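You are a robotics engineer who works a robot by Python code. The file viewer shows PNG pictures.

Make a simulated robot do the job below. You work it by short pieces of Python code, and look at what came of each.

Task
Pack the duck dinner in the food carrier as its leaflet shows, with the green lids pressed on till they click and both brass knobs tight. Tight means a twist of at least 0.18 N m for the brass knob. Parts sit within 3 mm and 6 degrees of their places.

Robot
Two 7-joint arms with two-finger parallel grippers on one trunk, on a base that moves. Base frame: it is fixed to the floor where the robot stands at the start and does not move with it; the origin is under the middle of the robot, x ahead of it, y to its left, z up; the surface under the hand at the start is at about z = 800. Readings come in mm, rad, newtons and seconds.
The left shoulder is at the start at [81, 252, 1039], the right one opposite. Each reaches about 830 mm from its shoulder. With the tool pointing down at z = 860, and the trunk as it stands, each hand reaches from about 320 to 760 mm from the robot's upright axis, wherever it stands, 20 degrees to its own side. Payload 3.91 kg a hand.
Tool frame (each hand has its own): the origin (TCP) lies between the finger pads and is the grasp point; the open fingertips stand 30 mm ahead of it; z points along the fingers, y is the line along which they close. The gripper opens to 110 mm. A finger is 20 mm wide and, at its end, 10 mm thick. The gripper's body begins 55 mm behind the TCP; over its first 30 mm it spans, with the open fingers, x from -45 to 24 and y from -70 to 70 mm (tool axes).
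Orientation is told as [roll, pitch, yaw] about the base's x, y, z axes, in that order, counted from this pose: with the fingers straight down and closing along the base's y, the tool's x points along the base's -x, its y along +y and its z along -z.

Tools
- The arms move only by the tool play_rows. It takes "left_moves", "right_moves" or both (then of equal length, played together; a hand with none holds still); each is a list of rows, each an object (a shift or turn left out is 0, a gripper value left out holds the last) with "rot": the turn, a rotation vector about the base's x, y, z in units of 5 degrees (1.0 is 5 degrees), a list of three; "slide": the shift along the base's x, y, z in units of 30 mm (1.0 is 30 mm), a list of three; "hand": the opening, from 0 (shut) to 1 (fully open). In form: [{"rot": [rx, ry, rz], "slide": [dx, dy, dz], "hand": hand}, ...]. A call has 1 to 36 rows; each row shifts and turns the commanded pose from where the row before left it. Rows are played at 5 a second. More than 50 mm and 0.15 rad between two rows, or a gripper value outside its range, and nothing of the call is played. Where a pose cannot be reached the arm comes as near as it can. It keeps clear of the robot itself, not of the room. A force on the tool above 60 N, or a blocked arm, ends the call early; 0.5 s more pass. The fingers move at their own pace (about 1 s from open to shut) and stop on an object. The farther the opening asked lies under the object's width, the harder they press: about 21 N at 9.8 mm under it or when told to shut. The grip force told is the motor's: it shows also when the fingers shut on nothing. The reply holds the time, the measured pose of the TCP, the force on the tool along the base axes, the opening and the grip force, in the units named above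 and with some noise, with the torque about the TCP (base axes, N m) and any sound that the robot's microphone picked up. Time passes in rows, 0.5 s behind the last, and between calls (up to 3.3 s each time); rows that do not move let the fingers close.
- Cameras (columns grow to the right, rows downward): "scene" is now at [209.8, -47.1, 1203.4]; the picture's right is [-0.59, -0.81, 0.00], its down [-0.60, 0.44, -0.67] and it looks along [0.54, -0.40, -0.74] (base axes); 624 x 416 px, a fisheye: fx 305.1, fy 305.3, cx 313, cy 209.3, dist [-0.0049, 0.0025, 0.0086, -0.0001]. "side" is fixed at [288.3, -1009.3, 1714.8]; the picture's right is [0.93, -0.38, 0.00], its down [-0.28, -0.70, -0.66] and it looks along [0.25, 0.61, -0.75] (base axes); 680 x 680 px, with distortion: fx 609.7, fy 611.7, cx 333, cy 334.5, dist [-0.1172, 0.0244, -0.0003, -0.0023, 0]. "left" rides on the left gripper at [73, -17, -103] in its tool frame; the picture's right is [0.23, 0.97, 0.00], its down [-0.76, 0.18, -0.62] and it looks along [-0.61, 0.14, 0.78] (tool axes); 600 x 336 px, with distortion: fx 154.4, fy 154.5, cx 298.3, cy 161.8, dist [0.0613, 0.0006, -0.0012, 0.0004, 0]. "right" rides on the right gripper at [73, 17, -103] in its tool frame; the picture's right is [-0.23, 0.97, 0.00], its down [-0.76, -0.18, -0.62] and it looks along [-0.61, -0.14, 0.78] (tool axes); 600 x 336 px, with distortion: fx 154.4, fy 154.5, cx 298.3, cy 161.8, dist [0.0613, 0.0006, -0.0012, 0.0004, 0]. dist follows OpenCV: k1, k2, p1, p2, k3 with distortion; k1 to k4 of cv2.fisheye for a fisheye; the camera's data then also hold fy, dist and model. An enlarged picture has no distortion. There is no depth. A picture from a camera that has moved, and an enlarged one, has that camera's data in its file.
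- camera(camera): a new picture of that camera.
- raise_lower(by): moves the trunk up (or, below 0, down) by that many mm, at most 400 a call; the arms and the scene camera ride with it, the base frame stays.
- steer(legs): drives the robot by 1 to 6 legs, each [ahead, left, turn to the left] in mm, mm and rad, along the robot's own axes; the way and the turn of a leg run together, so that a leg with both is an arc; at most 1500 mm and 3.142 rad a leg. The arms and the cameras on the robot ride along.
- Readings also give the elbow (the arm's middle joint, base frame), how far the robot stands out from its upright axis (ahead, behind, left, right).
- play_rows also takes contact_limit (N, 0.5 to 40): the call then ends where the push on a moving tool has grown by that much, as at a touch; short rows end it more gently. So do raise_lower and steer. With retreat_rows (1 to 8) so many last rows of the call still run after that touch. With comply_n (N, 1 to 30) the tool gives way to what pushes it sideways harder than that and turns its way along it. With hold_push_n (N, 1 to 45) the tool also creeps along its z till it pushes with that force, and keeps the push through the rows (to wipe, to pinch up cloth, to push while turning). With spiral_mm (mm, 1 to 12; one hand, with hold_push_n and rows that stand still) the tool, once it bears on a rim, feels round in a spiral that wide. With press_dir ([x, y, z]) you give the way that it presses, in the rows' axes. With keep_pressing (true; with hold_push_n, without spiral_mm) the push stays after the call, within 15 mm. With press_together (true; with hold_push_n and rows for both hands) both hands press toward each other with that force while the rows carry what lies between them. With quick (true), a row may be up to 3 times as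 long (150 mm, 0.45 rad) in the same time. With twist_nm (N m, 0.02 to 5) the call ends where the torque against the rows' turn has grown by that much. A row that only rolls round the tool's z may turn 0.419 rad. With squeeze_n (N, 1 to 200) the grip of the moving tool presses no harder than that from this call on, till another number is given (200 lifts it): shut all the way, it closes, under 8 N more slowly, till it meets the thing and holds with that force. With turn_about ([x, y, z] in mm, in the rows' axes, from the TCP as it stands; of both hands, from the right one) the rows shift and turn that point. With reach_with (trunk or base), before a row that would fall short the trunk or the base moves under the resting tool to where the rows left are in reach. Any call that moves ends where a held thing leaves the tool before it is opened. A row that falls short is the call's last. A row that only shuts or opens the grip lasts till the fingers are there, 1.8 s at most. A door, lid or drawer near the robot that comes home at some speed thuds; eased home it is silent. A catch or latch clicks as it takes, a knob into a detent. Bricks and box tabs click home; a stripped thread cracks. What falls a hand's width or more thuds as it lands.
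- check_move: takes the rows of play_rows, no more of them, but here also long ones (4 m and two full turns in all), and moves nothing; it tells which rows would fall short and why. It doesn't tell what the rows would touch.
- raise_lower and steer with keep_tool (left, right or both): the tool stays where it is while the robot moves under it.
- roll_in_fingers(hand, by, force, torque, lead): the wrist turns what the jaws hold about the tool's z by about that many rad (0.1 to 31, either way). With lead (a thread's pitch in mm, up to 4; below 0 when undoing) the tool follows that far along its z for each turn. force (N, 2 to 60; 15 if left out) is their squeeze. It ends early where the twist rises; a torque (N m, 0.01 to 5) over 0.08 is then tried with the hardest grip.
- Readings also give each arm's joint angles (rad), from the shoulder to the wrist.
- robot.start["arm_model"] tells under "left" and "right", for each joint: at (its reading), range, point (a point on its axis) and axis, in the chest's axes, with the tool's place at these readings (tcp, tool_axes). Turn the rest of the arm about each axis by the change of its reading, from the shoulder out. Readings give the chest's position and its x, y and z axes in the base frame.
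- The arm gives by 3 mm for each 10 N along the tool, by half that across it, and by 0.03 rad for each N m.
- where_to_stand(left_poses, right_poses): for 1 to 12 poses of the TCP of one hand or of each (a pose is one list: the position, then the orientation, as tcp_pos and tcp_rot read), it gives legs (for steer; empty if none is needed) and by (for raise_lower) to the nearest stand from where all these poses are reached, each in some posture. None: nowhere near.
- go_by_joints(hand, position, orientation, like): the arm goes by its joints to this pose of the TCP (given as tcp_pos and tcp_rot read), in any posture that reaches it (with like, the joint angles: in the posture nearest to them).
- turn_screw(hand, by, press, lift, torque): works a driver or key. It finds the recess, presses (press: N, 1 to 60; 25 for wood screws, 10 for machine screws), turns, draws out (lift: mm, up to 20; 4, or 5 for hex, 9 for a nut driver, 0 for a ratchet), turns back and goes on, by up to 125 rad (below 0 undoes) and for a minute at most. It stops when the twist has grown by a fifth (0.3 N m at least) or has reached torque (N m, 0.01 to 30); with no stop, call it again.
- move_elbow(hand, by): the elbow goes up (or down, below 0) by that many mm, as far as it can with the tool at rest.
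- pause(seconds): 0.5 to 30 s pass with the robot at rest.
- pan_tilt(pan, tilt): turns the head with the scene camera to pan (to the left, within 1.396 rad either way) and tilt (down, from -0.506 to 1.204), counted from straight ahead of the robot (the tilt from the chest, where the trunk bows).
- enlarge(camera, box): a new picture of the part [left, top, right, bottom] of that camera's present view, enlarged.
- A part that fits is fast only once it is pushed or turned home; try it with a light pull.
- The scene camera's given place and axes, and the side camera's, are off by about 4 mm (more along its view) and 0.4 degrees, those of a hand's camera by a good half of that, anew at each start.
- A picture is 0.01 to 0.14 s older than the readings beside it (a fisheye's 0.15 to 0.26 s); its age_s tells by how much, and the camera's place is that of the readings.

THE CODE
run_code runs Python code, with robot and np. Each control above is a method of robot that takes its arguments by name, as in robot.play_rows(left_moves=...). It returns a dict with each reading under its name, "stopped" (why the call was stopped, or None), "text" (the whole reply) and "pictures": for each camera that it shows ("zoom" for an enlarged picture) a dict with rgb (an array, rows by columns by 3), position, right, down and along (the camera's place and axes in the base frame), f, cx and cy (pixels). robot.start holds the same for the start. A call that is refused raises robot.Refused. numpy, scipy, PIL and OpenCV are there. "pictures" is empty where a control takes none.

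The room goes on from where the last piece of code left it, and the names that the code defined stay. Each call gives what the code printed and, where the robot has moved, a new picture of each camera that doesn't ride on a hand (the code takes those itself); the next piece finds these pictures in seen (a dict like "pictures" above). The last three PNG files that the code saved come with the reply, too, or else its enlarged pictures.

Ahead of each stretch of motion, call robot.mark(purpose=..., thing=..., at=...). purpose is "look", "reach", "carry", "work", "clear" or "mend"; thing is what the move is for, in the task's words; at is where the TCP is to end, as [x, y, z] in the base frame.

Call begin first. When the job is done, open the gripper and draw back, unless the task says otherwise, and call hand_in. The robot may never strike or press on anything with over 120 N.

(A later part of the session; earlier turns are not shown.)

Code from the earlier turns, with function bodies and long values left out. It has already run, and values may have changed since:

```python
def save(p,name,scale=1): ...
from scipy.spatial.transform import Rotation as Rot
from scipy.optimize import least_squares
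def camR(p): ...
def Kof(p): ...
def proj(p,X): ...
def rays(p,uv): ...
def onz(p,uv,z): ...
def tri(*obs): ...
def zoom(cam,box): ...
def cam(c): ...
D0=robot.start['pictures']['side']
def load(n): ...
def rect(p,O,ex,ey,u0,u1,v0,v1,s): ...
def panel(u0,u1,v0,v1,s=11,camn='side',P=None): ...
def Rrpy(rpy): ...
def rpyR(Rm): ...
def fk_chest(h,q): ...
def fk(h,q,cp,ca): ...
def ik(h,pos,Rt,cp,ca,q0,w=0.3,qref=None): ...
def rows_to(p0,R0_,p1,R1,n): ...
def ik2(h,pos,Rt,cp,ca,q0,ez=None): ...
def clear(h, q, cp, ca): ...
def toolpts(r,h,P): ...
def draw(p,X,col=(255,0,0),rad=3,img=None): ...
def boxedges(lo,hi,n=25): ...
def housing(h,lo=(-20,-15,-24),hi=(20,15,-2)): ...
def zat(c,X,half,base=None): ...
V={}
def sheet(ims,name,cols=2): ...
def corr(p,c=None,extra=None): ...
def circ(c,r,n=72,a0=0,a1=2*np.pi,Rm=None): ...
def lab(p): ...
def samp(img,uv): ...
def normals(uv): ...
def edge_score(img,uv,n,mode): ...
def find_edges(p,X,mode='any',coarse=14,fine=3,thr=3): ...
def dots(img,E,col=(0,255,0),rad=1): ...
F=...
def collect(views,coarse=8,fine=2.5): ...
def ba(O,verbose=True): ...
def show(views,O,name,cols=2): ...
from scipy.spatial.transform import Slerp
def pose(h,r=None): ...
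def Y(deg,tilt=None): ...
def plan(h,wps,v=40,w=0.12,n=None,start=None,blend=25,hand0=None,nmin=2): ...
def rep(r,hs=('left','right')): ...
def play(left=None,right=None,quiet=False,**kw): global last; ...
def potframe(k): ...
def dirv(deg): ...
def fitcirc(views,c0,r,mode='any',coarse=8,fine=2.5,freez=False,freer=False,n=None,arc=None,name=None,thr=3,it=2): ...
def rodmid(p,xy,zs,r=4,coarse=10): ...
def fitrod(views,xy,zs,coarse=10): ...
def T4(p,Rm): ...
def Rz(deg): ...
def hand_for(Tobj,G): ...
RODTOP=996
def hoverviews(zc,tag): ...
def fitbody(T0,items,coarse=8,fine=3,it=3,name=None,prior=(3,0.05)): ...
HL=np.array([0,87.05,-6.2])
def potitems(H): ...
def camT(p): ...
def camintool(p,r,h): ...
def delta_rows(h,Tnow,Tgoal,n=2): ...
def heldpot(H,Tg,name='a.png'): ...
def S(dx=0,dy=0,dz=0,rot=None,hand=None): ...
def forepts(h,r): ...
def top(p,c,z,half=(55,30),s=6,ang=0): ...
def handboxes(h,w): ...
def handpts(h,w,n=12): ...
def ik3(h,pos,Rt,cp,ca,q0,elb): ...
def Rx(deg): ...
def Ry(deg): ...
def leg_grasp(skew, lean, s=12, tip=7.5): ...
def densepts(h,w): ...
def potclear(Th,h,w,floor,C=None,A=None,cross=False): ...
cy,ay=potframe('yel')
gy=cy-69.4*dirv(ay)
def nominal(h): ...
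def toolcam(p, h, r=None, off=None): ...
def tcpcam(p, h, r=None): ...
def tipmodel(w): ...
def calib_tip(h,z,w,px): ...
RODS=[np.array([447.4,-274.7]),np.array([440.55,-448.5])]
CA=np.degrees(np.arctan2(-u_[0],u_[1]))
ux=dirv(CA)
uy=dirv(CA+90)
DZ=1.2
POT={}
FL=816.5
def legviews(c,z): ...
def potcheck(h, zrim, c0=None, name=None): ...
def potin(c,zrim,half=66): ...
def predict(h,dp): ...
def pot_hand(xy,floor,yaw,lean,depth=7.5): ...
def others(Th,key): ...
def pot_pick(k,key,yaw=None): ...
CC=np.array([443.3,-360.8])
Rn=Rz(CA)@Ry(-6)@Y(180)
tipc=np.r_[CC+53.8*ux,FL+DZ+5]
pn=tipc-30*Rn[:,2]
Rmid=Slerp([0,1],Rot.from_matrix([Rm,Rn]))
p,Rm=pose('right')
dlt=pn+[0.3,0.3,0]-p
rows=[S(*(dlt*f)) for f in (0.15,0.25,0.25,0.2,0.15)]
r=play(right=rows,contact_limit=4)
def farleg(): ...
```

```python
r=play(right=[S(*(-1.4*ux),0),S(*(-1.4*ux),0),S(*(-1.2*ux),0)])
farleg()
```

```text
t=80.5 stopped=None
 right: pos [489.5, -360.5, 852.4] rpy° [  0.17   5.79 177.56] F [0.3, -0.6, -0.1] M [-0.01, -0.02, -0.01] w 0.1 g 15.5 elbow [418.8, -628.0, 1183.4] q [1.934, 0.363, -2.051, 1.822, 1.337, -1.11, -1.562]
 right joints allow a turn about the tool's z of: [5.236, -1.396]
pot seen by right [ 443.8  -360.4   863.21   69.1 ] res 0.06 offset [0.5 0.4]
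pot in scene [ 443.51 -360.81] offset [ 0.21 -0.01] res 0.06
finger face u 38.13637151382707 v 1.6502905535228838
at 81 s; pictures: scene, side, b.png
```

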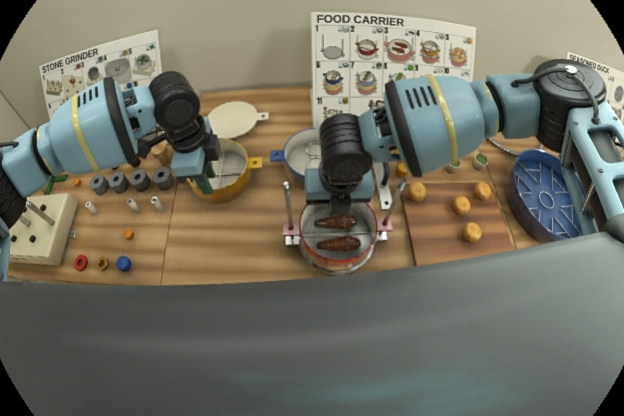

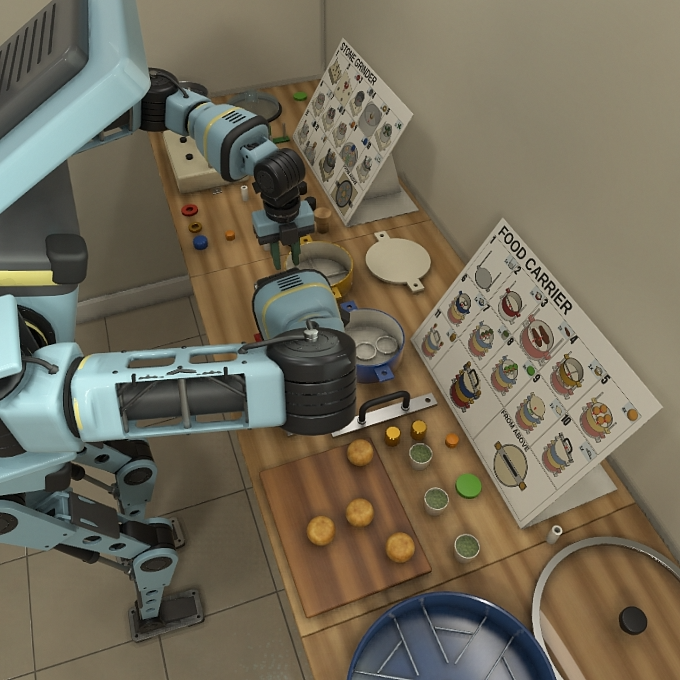

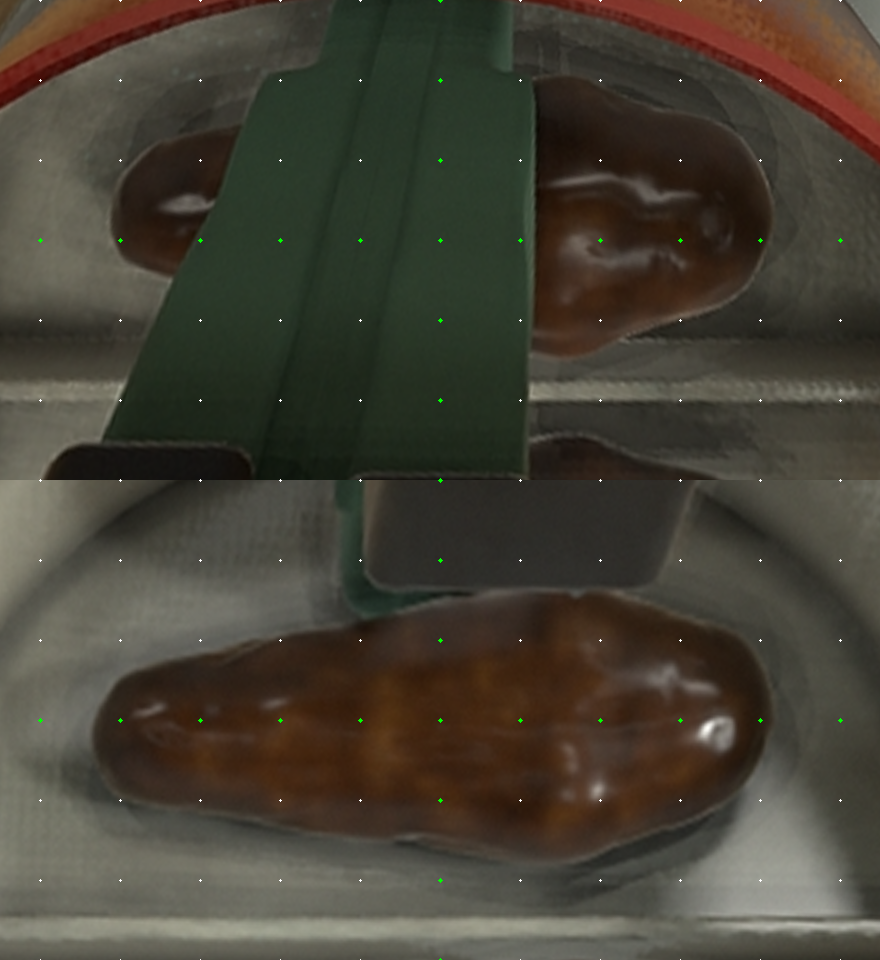

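```python
rows=[S(*(-1.4*ux),0),{},S(*(2.5*ux),0.5),S(*(-0.3*ux),12),S(*(-2*ux),25),S(*(-2*ux),20)]
r=play(right=rows)
farleg()
```

```text
t=82.2 stopped=None
 right: pos [488.0, -359.4, 910.3] rpy° [  0.17   5.79 177.56] F [0.2, 0.4, 0.3] M [0.02, 0.01, 0.03] w 0.1 g 15.4 elbow [414.4, -638.9, 1216.7] q [2.04, 0.398, -1.995, 1.901, 1.438, -1.176, -1.571]
 right joints allow a turn about the tool's z of: [4.887, -1.396]
pot seen by right [ 444.66 -359.08  863.32   69.1 ] res 0.08 offset [1.36 1.72]
pot in scene [ 443.5  -360.75] offset [0.2  0.05] res 0.06
finger face u 35.7921988459187 v 1.3401411305749655
at 82 s; pictures: scene, side, b.png
```

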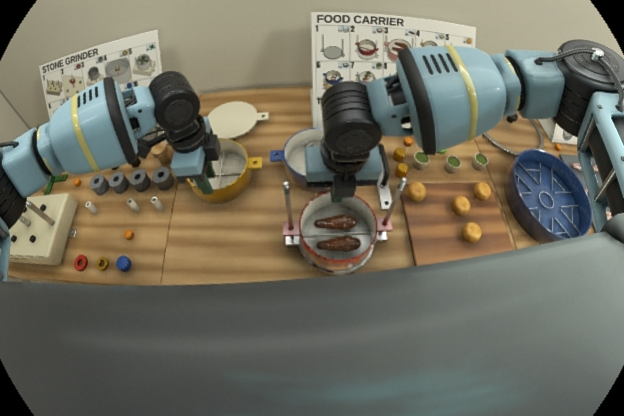

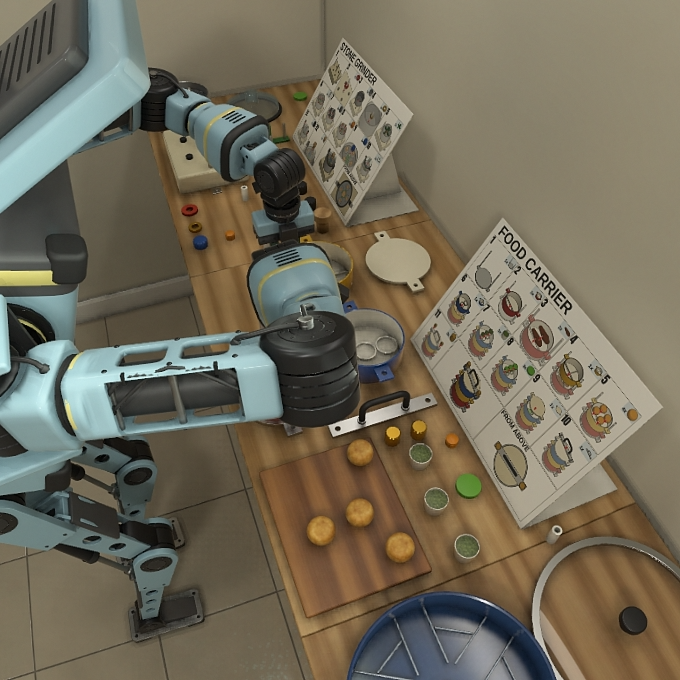

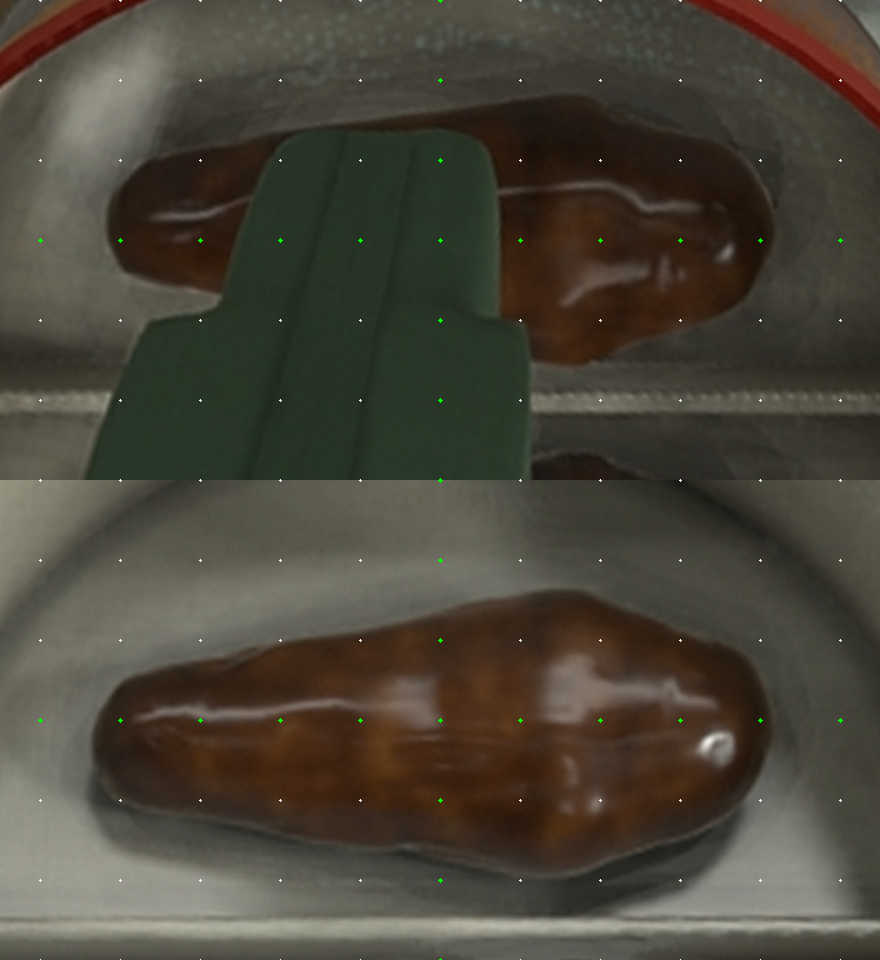

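```python
Tg=pot_pick(4,'FR'); pre=Tg[:3,3]-Tg[:3,2]*60
p,Rm=pose('right'); Rmid=Slerp([0,1],Rot.from_matrix([Rm,Tg[:3,:3]]))
rowsR=plan('right',[(p+[3,0,70],Rm,0.0),(p+[12,-15,125],Rm,0.0),([505,-480,1045],Rmid(0.15).as_matrix(),0.15),([503,-650,985],Rmid(0.8).as_matrix(),0.58),(pre,Tg[:3,:3],0.58)],v=42,w=0.13,blend=22)
print('yellow',fitcirc([zat('side',[619,-118,846],57,D0),zat('scene',[619,-118,846],52,seen['scene'])],F['yel'][:3],69.1,'chroma_out'),fitcirc.med)
pl_,Rl_=pose('left'); print(pl_)
rowsL=plan('left',[([*gy,870],Y(ay-90)),([*gy,848],Y(ay-90))],n=6)
rowsL=[{}]*(len(rowsR)-len(rowsL))+rowsL
print(len(rowsR),robot.check_move(right_moves=rowsR,left_moves=rowsL)['text'])
robot.mark(purpose='reach',thing='yellow pot',at=[*gy,848])
r=play(left=rowsL,right=rowsR)
zl=zoom('left',[280,0,520,135]); zl['cam']='left'
Ty=fitbody(T4([*cy,850.5+DZ],Rz(ay)),[(tcpcam(zl,'left'),[0,0,0],69.1,'chroma_out'),(tcpcam(zl,'left'),HL,5,'dark_in')],coarse=12,fine=5,it=4,prior=(3,0.01),name='a.png')
print('pot in tool',(np.linalg.inv(T4(*pose('left')))@Ty)[:3,3])
print('yellow',fitcirc([zat('side',[619,-118,846],57,D0)],F['yel'][:3],69.1,'chroma_out'),fitcirc.med)
```

```text
yellow [ 619.09 -118.    850.46   69.1 ] 0.16765065721224204
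[ 550.6 -116.9  901.6]
14 every row is in reach
t=85.5 stopped=None
 left: pos [548.0, -114.5, 848.3] rpy° [  0.06   0.   -92.19] F [0.2, 0.0, -0.3] M [-0.01, 0.04, -0.01] w 27.3 g 0.0 elbow [379.6, 130.2, 1122.3] q [1.674, 0.59, -1.702, 1.607, 1.351, -1.316, -0.552]
 right: pos [501.2, -710.2, 909.2] rpy° [ -0.11  12.09 130.  ] F [-0.3, -0.8, 0.1] M [-0.02, 0.0, -0.03] w 63.1 g 0.0 elbow [236.0, -838.0, 1204.2] q [2.1, 1.22, -2.107, 1.915, 1.278, -1.208, -1.497]
 left joints allow a turn about the tool's z of: [2.443, -3.665]
 right joints allow a turn about the tool's z of: [4.538, -1.396]
fit [ 617.96 -117.81  851.46] [ 0.16  0.09 -2.23] res [(30, 0.03), (28, 0.03)]
pot in tool [-0.64 70.04 -3.09]
yellow [ 618.99 -118.2   850.46   69.1 ] 0.07935854912771845
at 85 s; pictures: scene, side, a.png
```

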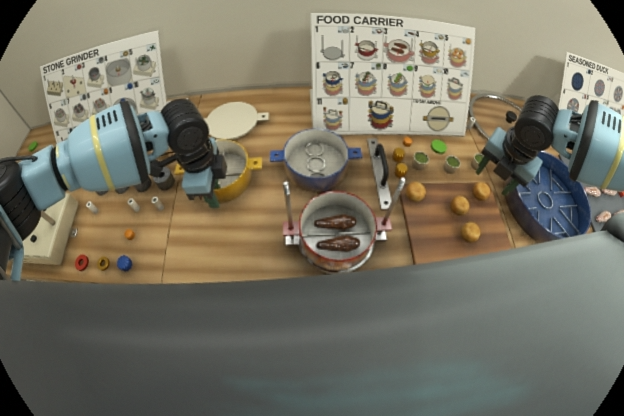

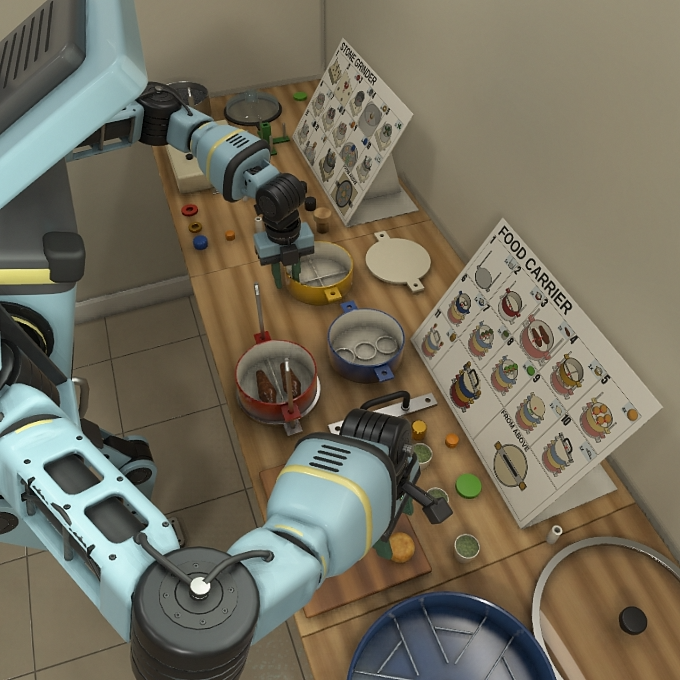

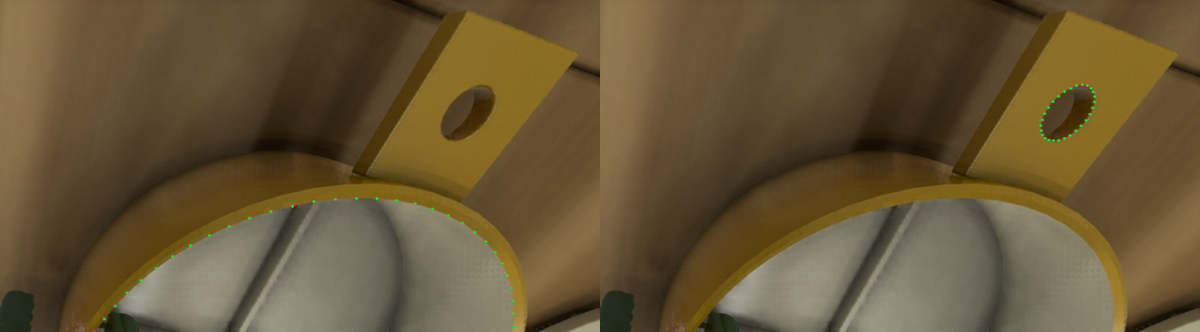

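```python
def rows_poses(h,rows,start=None):
    p,Rm=start or pose(h); out=[]
    for x in rows:
        for k in range(4):
            p=p+np.array(x.get('slide',[0,0,0]))*30/4; Rm=Rot.from_rotvec(np.radians(np.array(x.get('rot',[0,0,0]))*5/4)).as_matrix()@Rm; out.append(T4(p,Rm))
    return out
POTPTS=np.vstack([circ([0,0,z],72,90) for z in (0,-17,-35,-52)]+[boxedges([-15,s*72 if s>0 else -103,-12.3],[15,103 if s>0 else -72,-6.2],10) for s in (1,-1)])
def rodgap(X): return min(np.min(np.hypot(np.linalg.norm(X[:,:2]-r_,axis=1),np.maximum(X[:,2]-RODTOP,0))) for r_ in RODS)-4
def pathgap(h,rows,P,start=None): return np.round([min(rodgap(P@T[:3,:3].T+T[:3,3]) for T in grp) for grp in np.array(rows_poses(h,rows,start)).reshape(-1,4,4,4)])
GY=np.linalg.inv(T4(*pose('left')))@Ty; GY[1,3]=69.6
RC=(RODS[0]+RODS[1])/2
ph,Rh=hand_for(T4([*RC,1015.5+DZ],Rz(CA)@Ry(-0.4)),GY); print(ph,np.degrees(rpyR(Rh)))
p,Rm=pose('left')
rows=plan('left',[(p+[0,0,70],Rm),([490,-135,1030],Rh),([440,-200,1078],Rh),(ph+[0,0,62],Rh),(ph,Rh)],v=30,blend=22)
print(len(rows),robot.check_move(left_moves=rows)['text'],pathgap('left',rows,POTPTS@GY[:3,:3].T+GY[:3,3]))
```

```text
[ 374.48 -358.28 1012.95] [  0.54  -0.16 -92.22]
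20 every row is in reach [155. 155. 154. 145. 132. 118. 105.  92.  69.  48.  34.  29.  30.  41.  43.  30.  24.  12.  11.  11.]
at 85 s; pictures: scene, side
```

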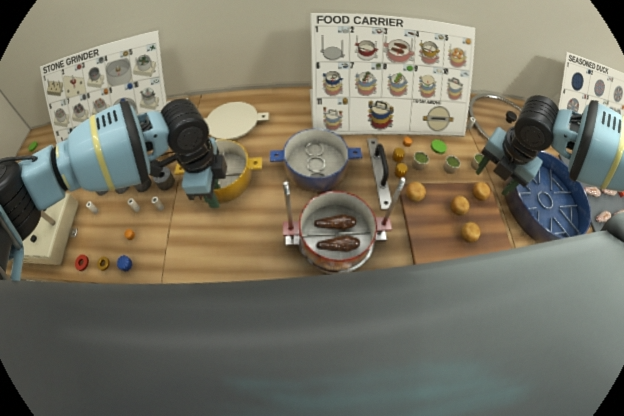

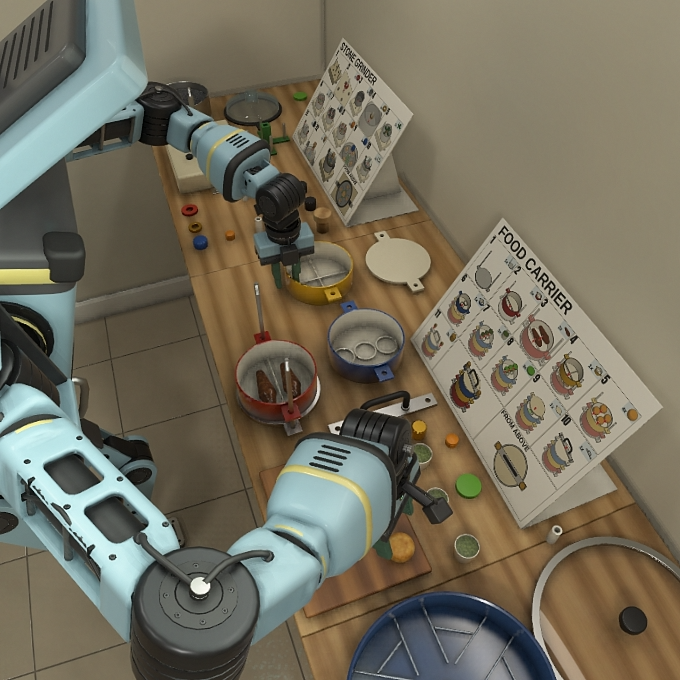

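```python
r=play(left=[S(0.3,0,0,hand=0.0),{}])
ph2=ph+[-1.0,0.4,0]
rows=plan('left',[(p+[0,0,70],Rm),([490,-135,1030],Rh),([440,-200,1078],Rh),(ph2+[0,0,62],Rh),(ph2,Rh)],v=30,blend=22,start=(p+[0.3,0,0],Rm))
assert 3<r['left_width']<7 and r['left_grip_force']>15
robot.mark(purpose='carry',thing='yellow pot',at=ph.tolist())
r=play(left=rows)
H=hoverviews(1005,'y1')
zs=np.arange(880,950,4.); fitrod([H['d'],H['dR'],zat('scene',[*CC,900],66)],RODS[1],zs); 
T=heldpot(H,T4([*RC,1015.5],Rz(CA)))
def leftcheck(H,Tg):
    q=tcpcam(H['l'],'left'); Tl=fitbody(Tg,[(q,[0,0,0],69.1,'chroma_out'),(q,HL,5,'dark_in')],coarse=12,fine=5,it=4,prior=(3,0.01))
    m=rodmid(q,RODS[0],np.arange(900,970,4.),coarse=10); x=Tl[:3,:3]@(HL+[0,0,-6])+Tl[:3,3]; print('left cam: hole',x,'shift needed along',m[0],round(m[1]-m[0]@x[:2],2))
leftcheck(H,T4(*pose('left'))@GY)
sheet([H['dR'],H['l']],'b.png')
```

```text
t=86.4 stopped=None
 left: pos [547.9, -114.5, 848.3] rpy° [  0.06  -0.06 -92.3 ] F [-0.2, 0.3, 0.8] M [0.0, -0.02, -0.04] w 4.3 g 20.7 elbow [379.6, 130.2, 1122.3] q [1.674, 0.59, -1.702, 1.607, 1.351, -1.314, -0.552]
 left joints allow a turn about the tool's z of: [2.443, -3.665]
t=90.8 stopped=None
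 left: pos [375.2, -356.8, 1010.0] rpy° [  0.17  -0.34 -92.13] F [0.2, 0.3, -2.4] M [-0.01, 0.1, 0.01] w 4.3 g 21.0 elbow [428.0, -52.3, 1215.8] q [2.004, 0.028, -1.602, 1.883, 1.625, -1.515, 0.243]
 left joints allow a turn about the tool's z of: [3.142, -2.793]
[ 439.55 -452.11] {'side': -0.04, 'scene': 0.0}
fit [ 443.82 -360.12 1015.1 ] [-0.34 -0.1  -1.79] res [(66, 0.07), (30, 0.46), (28, 0.04)]
  hole underside [ 446.57 -273.19 1002.39] to rod [ 0.83 -1.51]
  hole underside [ 441.12 -447.2  1003.41] to rod [-0.57 -1.3 ]
fit [ 444.54 -359.51 1013.25] [-0.27  0.   -1.79] res [(30, 0.04), (28, 0.08)]
left cam: hole [ 447.25 -272.56 1000.64] shift needed along [ 0.1  -0.99] 1.5
at 91 s; pictures: scene, side, a.png, b.png
```

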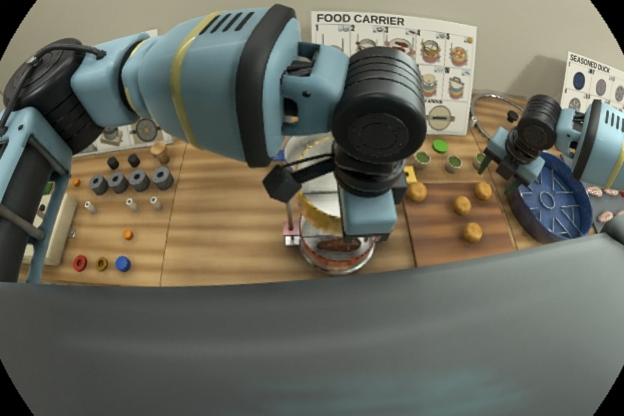

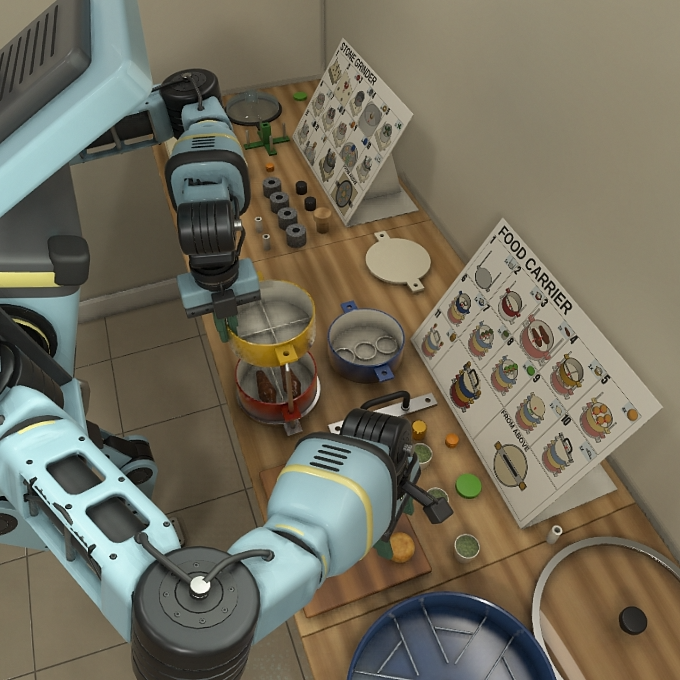

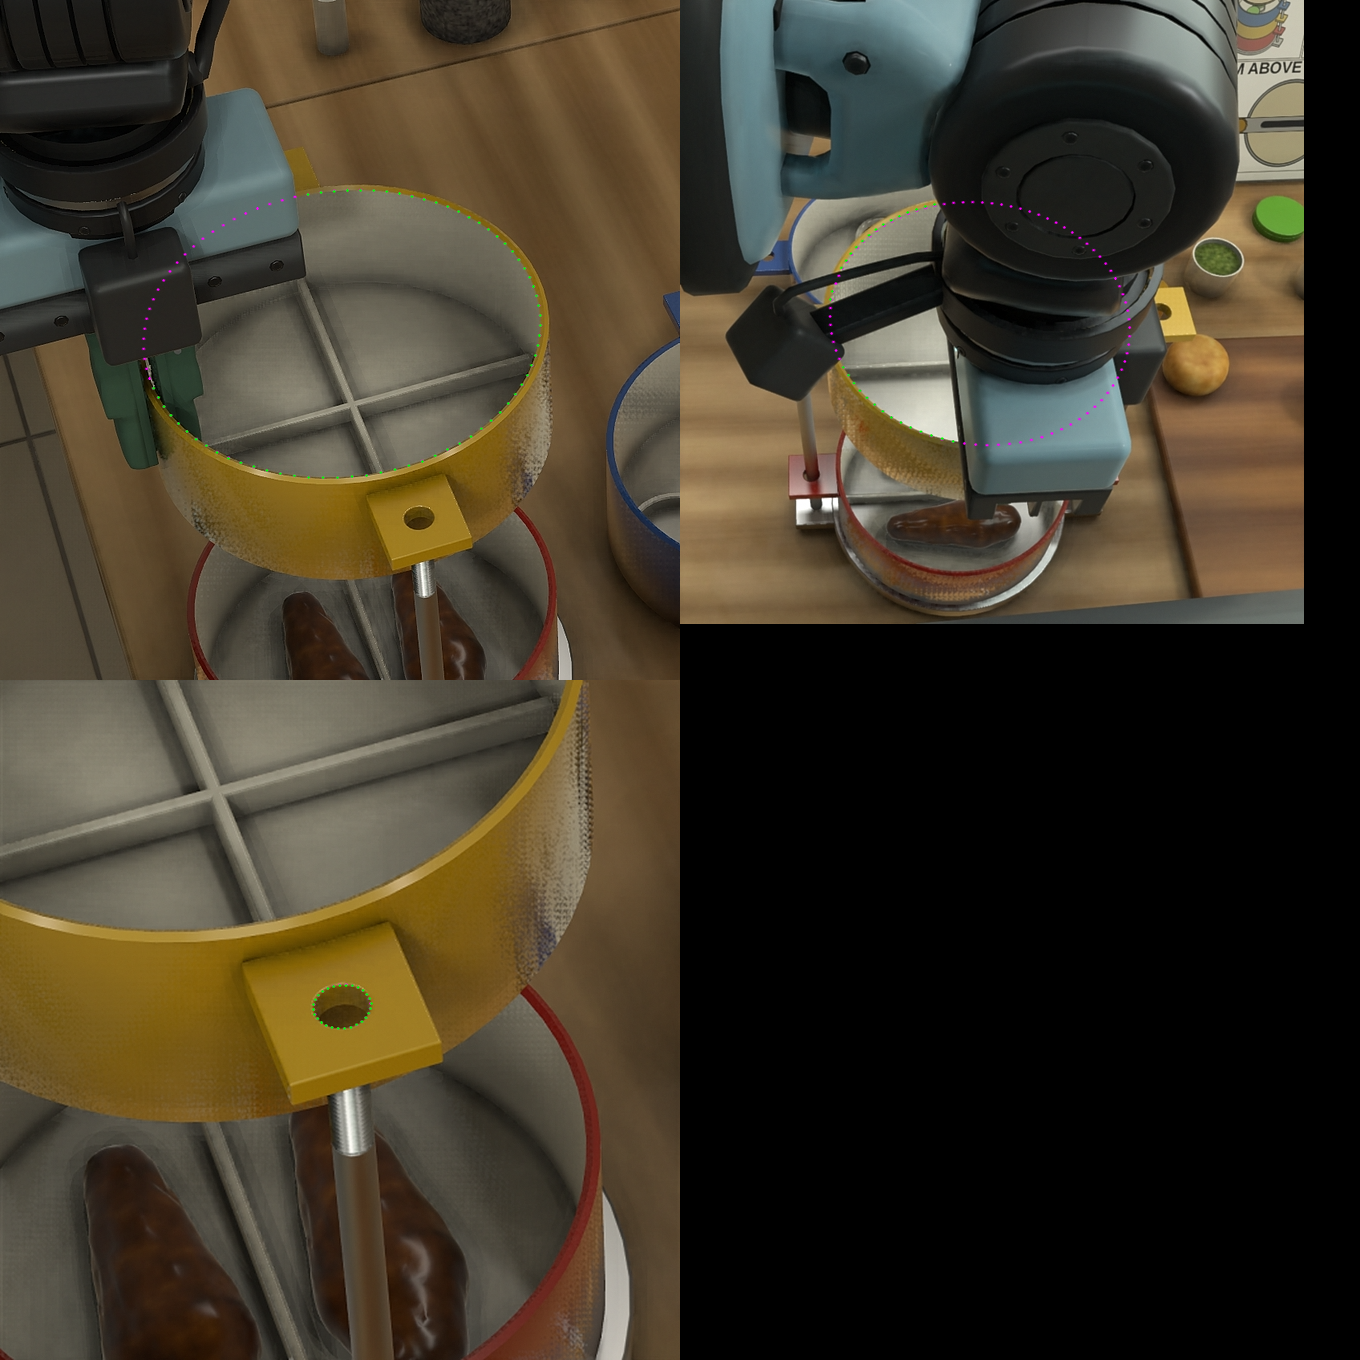

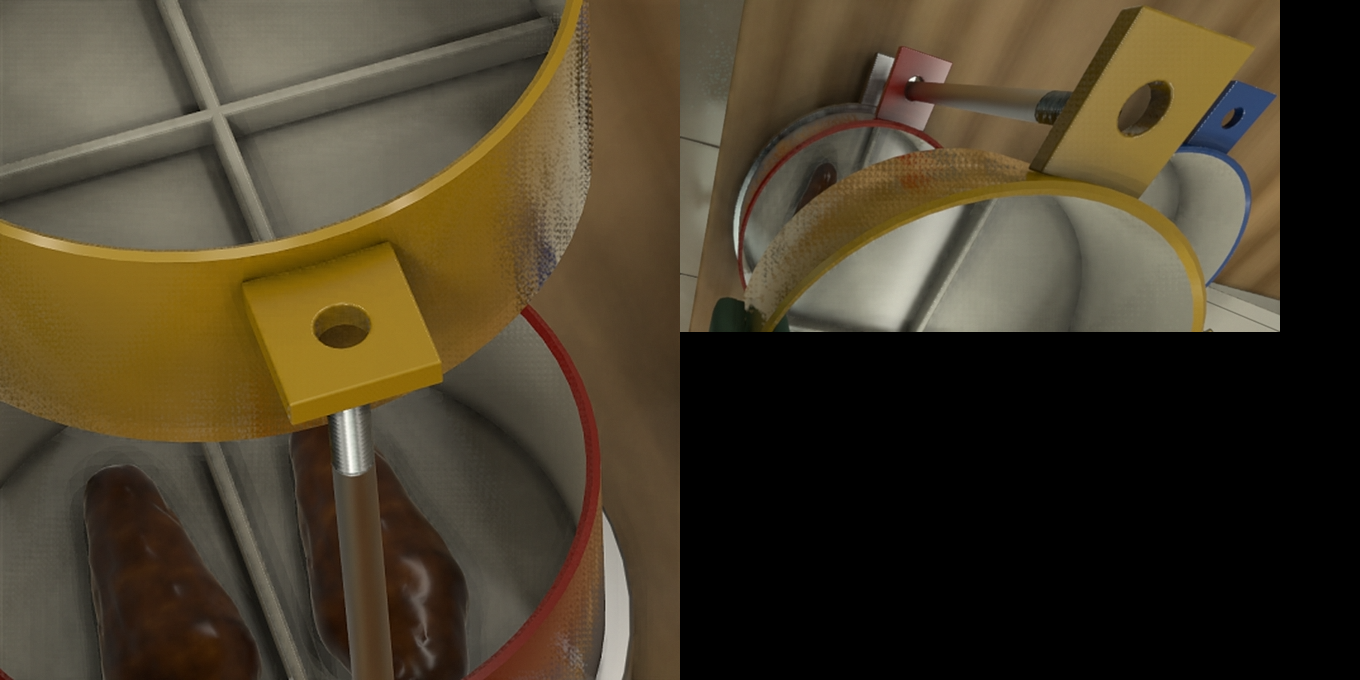

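```python
rows=[S(0.15,-1.0,-1.5,rot=[0,0,-0.46]),S(dz=-1.5),S(dz=-2),S(dz=-3),S(dz=-4),S(dz=-5),S(dz=-6)]
robot.mark(purpose='carry',thing='yellow pot',at=[375,-358,911])
r=play(left=rows,contact_limit=4)
H=hoverviews(985,'y2')
T=heldpot(H,T4([*RC,992],Rz(CA)),None)
sheet([H['dR'],H['l']],'b.png')
```

```text
t=92.6 stopped=None
 left: pos [372.8, -358.7, 989.6] rpy° [  0.57  -0.4  -92.7 ] F [-0.9, 0.3, -2.2] M [-0.01, 0.14, 0.02] w 4.3 g 21.8 elbow [431.8, -55.5, 1201.8] q [1.967, 0.019, -1.641, 1.881, 1.574, -1.489, 0.241]
 left joints allow a turn about the tool's z of: [3.142, -2.793]
fit [ 442.71 -363.49  994.35] [-0.46 -0.22 -2.25] res [(67, 0.09), (15, 0.28), (18, 0.11)]
  hole underside [ 446.18 -276.61  981.45] to rod [1.22 1.91]
  hole underside [ 439.33 -450.57  982.85] to rod [1.22 2.07]
at 93 s; pictures: scene, side, b.png
```

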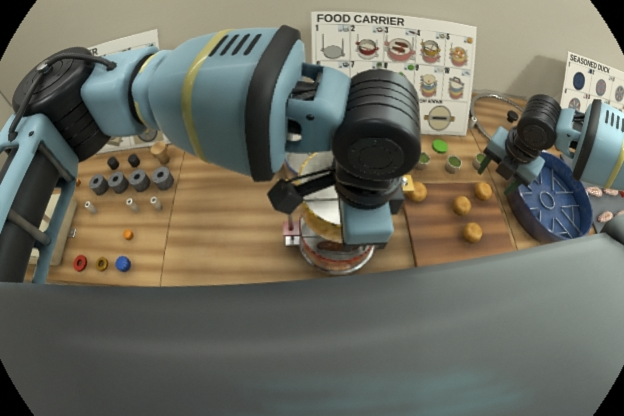

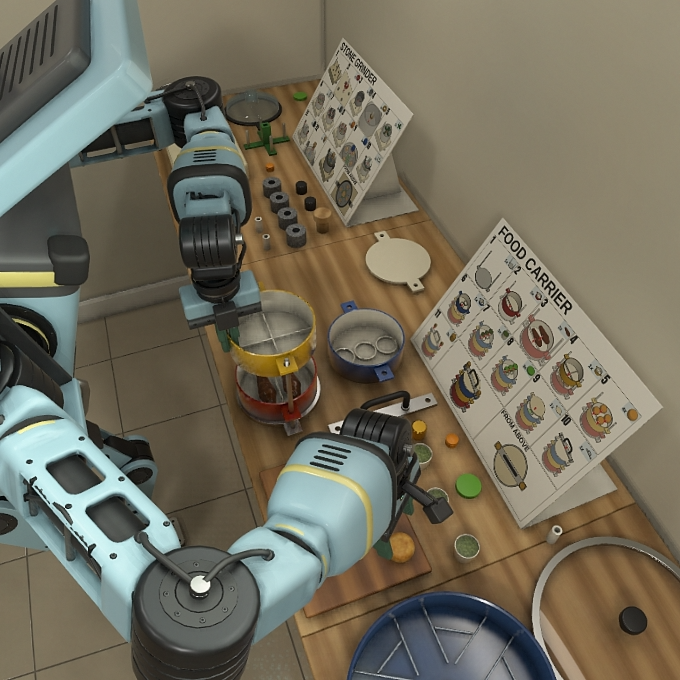

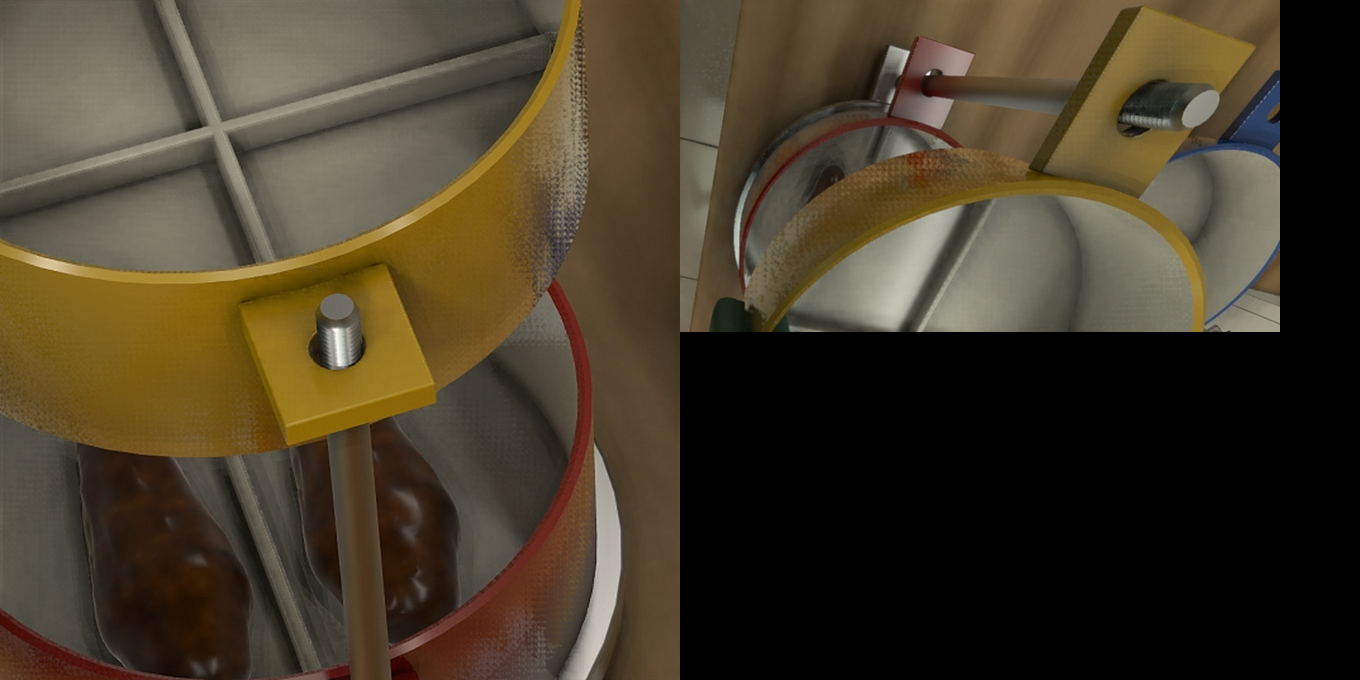

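```python
r=play(left=[S(0.6,0.4,-8,rot=[0.2,0.1,0]),S(dz=-16,rot=[0.2,0,0]),S(dz=-20),S(dz=-16),S(dz=-9)])
if not r['stopped']:
    r=play(left=[S(dz=-3),S(dz=-2.5),S(dz=-2),S(dz=-1.5),S(dz=-1.5),S(dz=-1.5),S(dz=-1.5)],contact_limit=5)
zd=zat('side',[*CC,900],75,D0); zs_=zat('scene',[*CC,900],75); zl=zoom('left',[280,0,520,135])
print(fitcirc([zd],[*CC,915.4],69.1,'chroma_out'),fitcirc.med,CC)
sheet([zd,zl],'a.png')
```

```text
t=94.1 stopped=None
 left: pos [375.7, -360.2, 919.5] rpy° [  0.46   0.23 -92.53] F [-1.0, 0.7, -1.6] M [0.08, 0.1, 0.21] w 4.3 g 21.3 elbow [430.8, -62.7, 1162.1] q [1.859, -0.002, -1.754, 1.833, 1.445, -1.421, 0.236]
 left joints allow a turn about the tool's z of: [3.142, -2.793]
t=95.9 stopped=stopped in row 7 (left hand): the force on the tool changed by as much as was asked; the commanded pose now lies on the row's line, as far along as the tool got
 left: pos [375.5, -358.4, 911.4] rpy° [  0.46   0.23 -92.65] F [-1.8, -0.4, -2.2] M [0.01, 0.17, 0.15] w 4.3 g 20.8 elbow [426.5, -61.8, 1160.0] q [1.838, 0.0, -1.777, 1.827, 1.428, -1.401, 0.23]
 left joints allow a turn about the tool's z of: [3.142, -2.793]
 stopped in row 7 (left hand): the force on the tool changed by as much as was asked; the commanded pose now lies on the row's line, as far along as the tool got
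[ 444.06 -360.8   915.4    69.1 ] 0.10457559808715189 [ 443.3 -360.8]
at 96 s; pictures: scene, side, a.png
```

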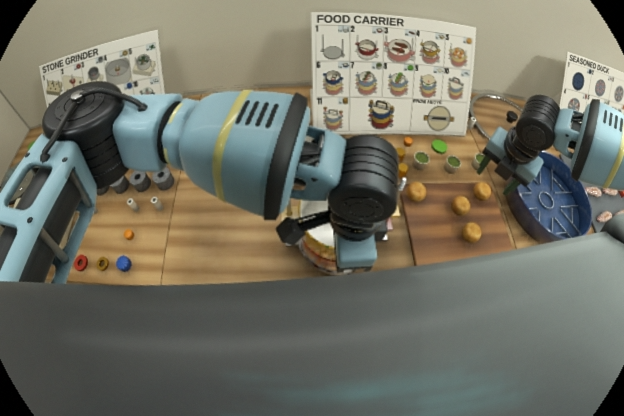

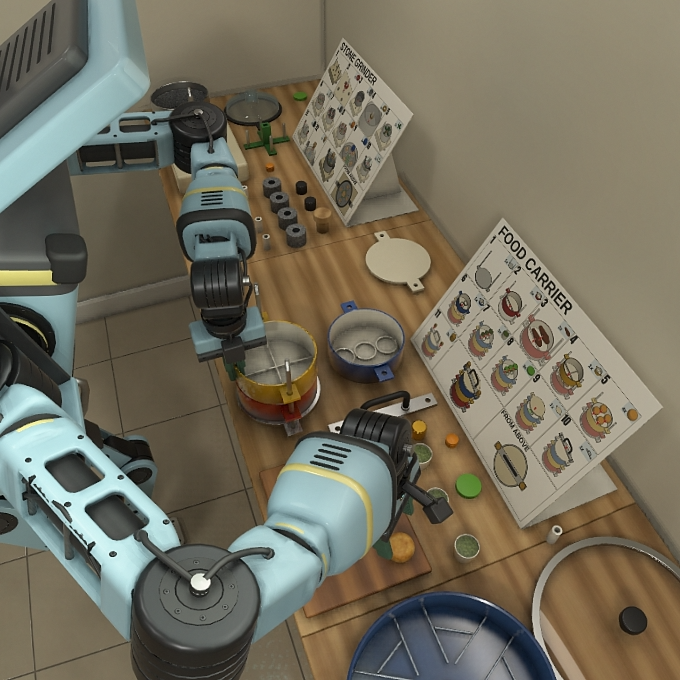

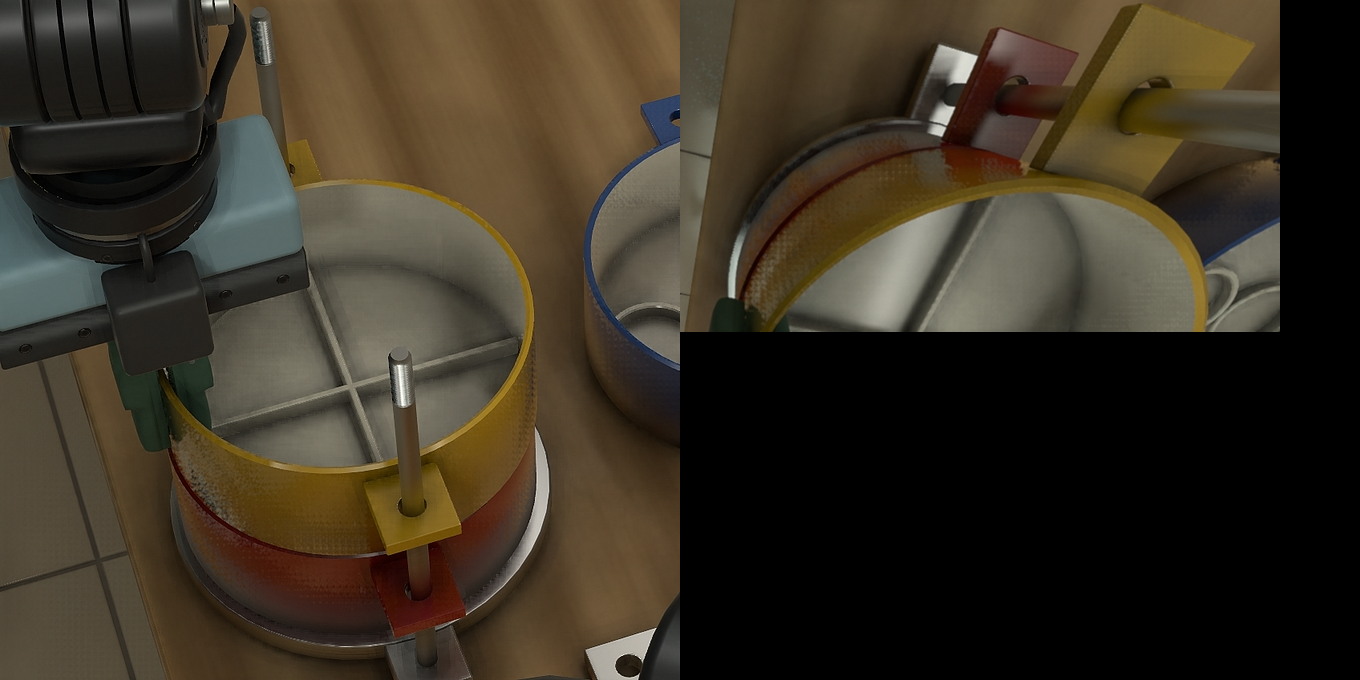

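```python
def ellipsoid_outline(q,c,a,b,n=60):
    D=np.array([a,a,b]); o=(np.array(q['position'])-c)/D; d2=o@o; cc=o/d2; r_=np.sqrt(1-1/d2); w=o/np.sqrt(d2)
    e1=np.cross(w,[0.3,0.5,0.81]); e1/=np.linalg.norm(e1); e2=np.cross(w,e1); t=np.linspace(0,2*np.pi,n,endpoint=False)
    return c+(cc+r_*(np.outer(np.cos(t),e1)+np.outer(np.sin(t),e2)))*D
def fitpotato(views,c0,a=22.2,b=18.0,freez=False,free_ab=False,mode=(0.5,0,-1),coarse=16,name=None):
    c=np.array(c0,float); x=np.r_[c,a,b]
    for it in range(3):
        obs=[]
        for p in views:
            q=corr(p); E=find_edges(p,ellipsoid_outline(q,x[:3],x[3],x[4]),mode,coarse if it==0 else 0,5 if it<2 else 3,4); obs.append((p,E,q['position'],rays(q,E)))
        def res(y):
            D=np.array([y[3],y[3],y[4]]); out=[]
            for p,E,o,d_ in obs:
                oo=(o-y[:3])/D; dd=d_/D; dd/=np.linalg.norm(dd,axis=1)[:,None]; out.append((np.linalg.norm(np.cross(oo,dd),axis=1)-1)*y[3])
            return np.r_[np.concatenate(out),(y[2]-c0[2])*(0.02 if freez else 50),(y[3]-a)*(0.02 if free_ab else 50),(y[4]-b)*(0.02 if free_ab else 50)]
        s=least_squares(res,x,loss='soft_l1',f_scale=0.4); x=s.x
    fitpotato.med=float(np.median(np.abs(s.fun[:-3])))
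    if name: sheet([dots(draw(corr(p),ellipsoid_outline(corr(p),x[:3],x[3],x[4]),(255,0,255),0.8),E,(0,255,0),0.8) for p,E,_,_ in obs],name)
    return x
YM=(-0.5,0,-1)
for k in POT:
    x=fitpotato([V['C'],V['s_food'],V['r_food']] if k!=1 else [V['C'],V['s_bar'],V['r_food']],[*POT[k][:2],827],freez=True,free_ab=True,mode=YM,name='a.png' if k==4 else None); print(k,x,fitpotato.med); POT[k]=x
Rg=cam('right'); z4=zat('right',POT[4][:3],70,Rg)
print(fitpotato([tcpcam(z4,'right')],[*POT[4][:2],POT[4][2]+0.5],*POT[4][3:],mode=YM,name='b.png'),fitpotato.med)
```

```text
1 [ 524.49 -547.01  824.06   21.8    20.88] 0.14955245371642195
2 [ 480.69 -644.78  824.27   21.78   20.5 ] 0.19954718889616482
3 [ 414.24 -649.11  824.25   21.76   21.04] 0.13724110397809286
4 [ 514.02 -719.5   824.36   21.9    19.78] 0.1703623470009305
[ 514.22 -720.17  824.86   21.89   19.78] 0.0571302735681703
at 96 s; pictures: a.png, b.png
```

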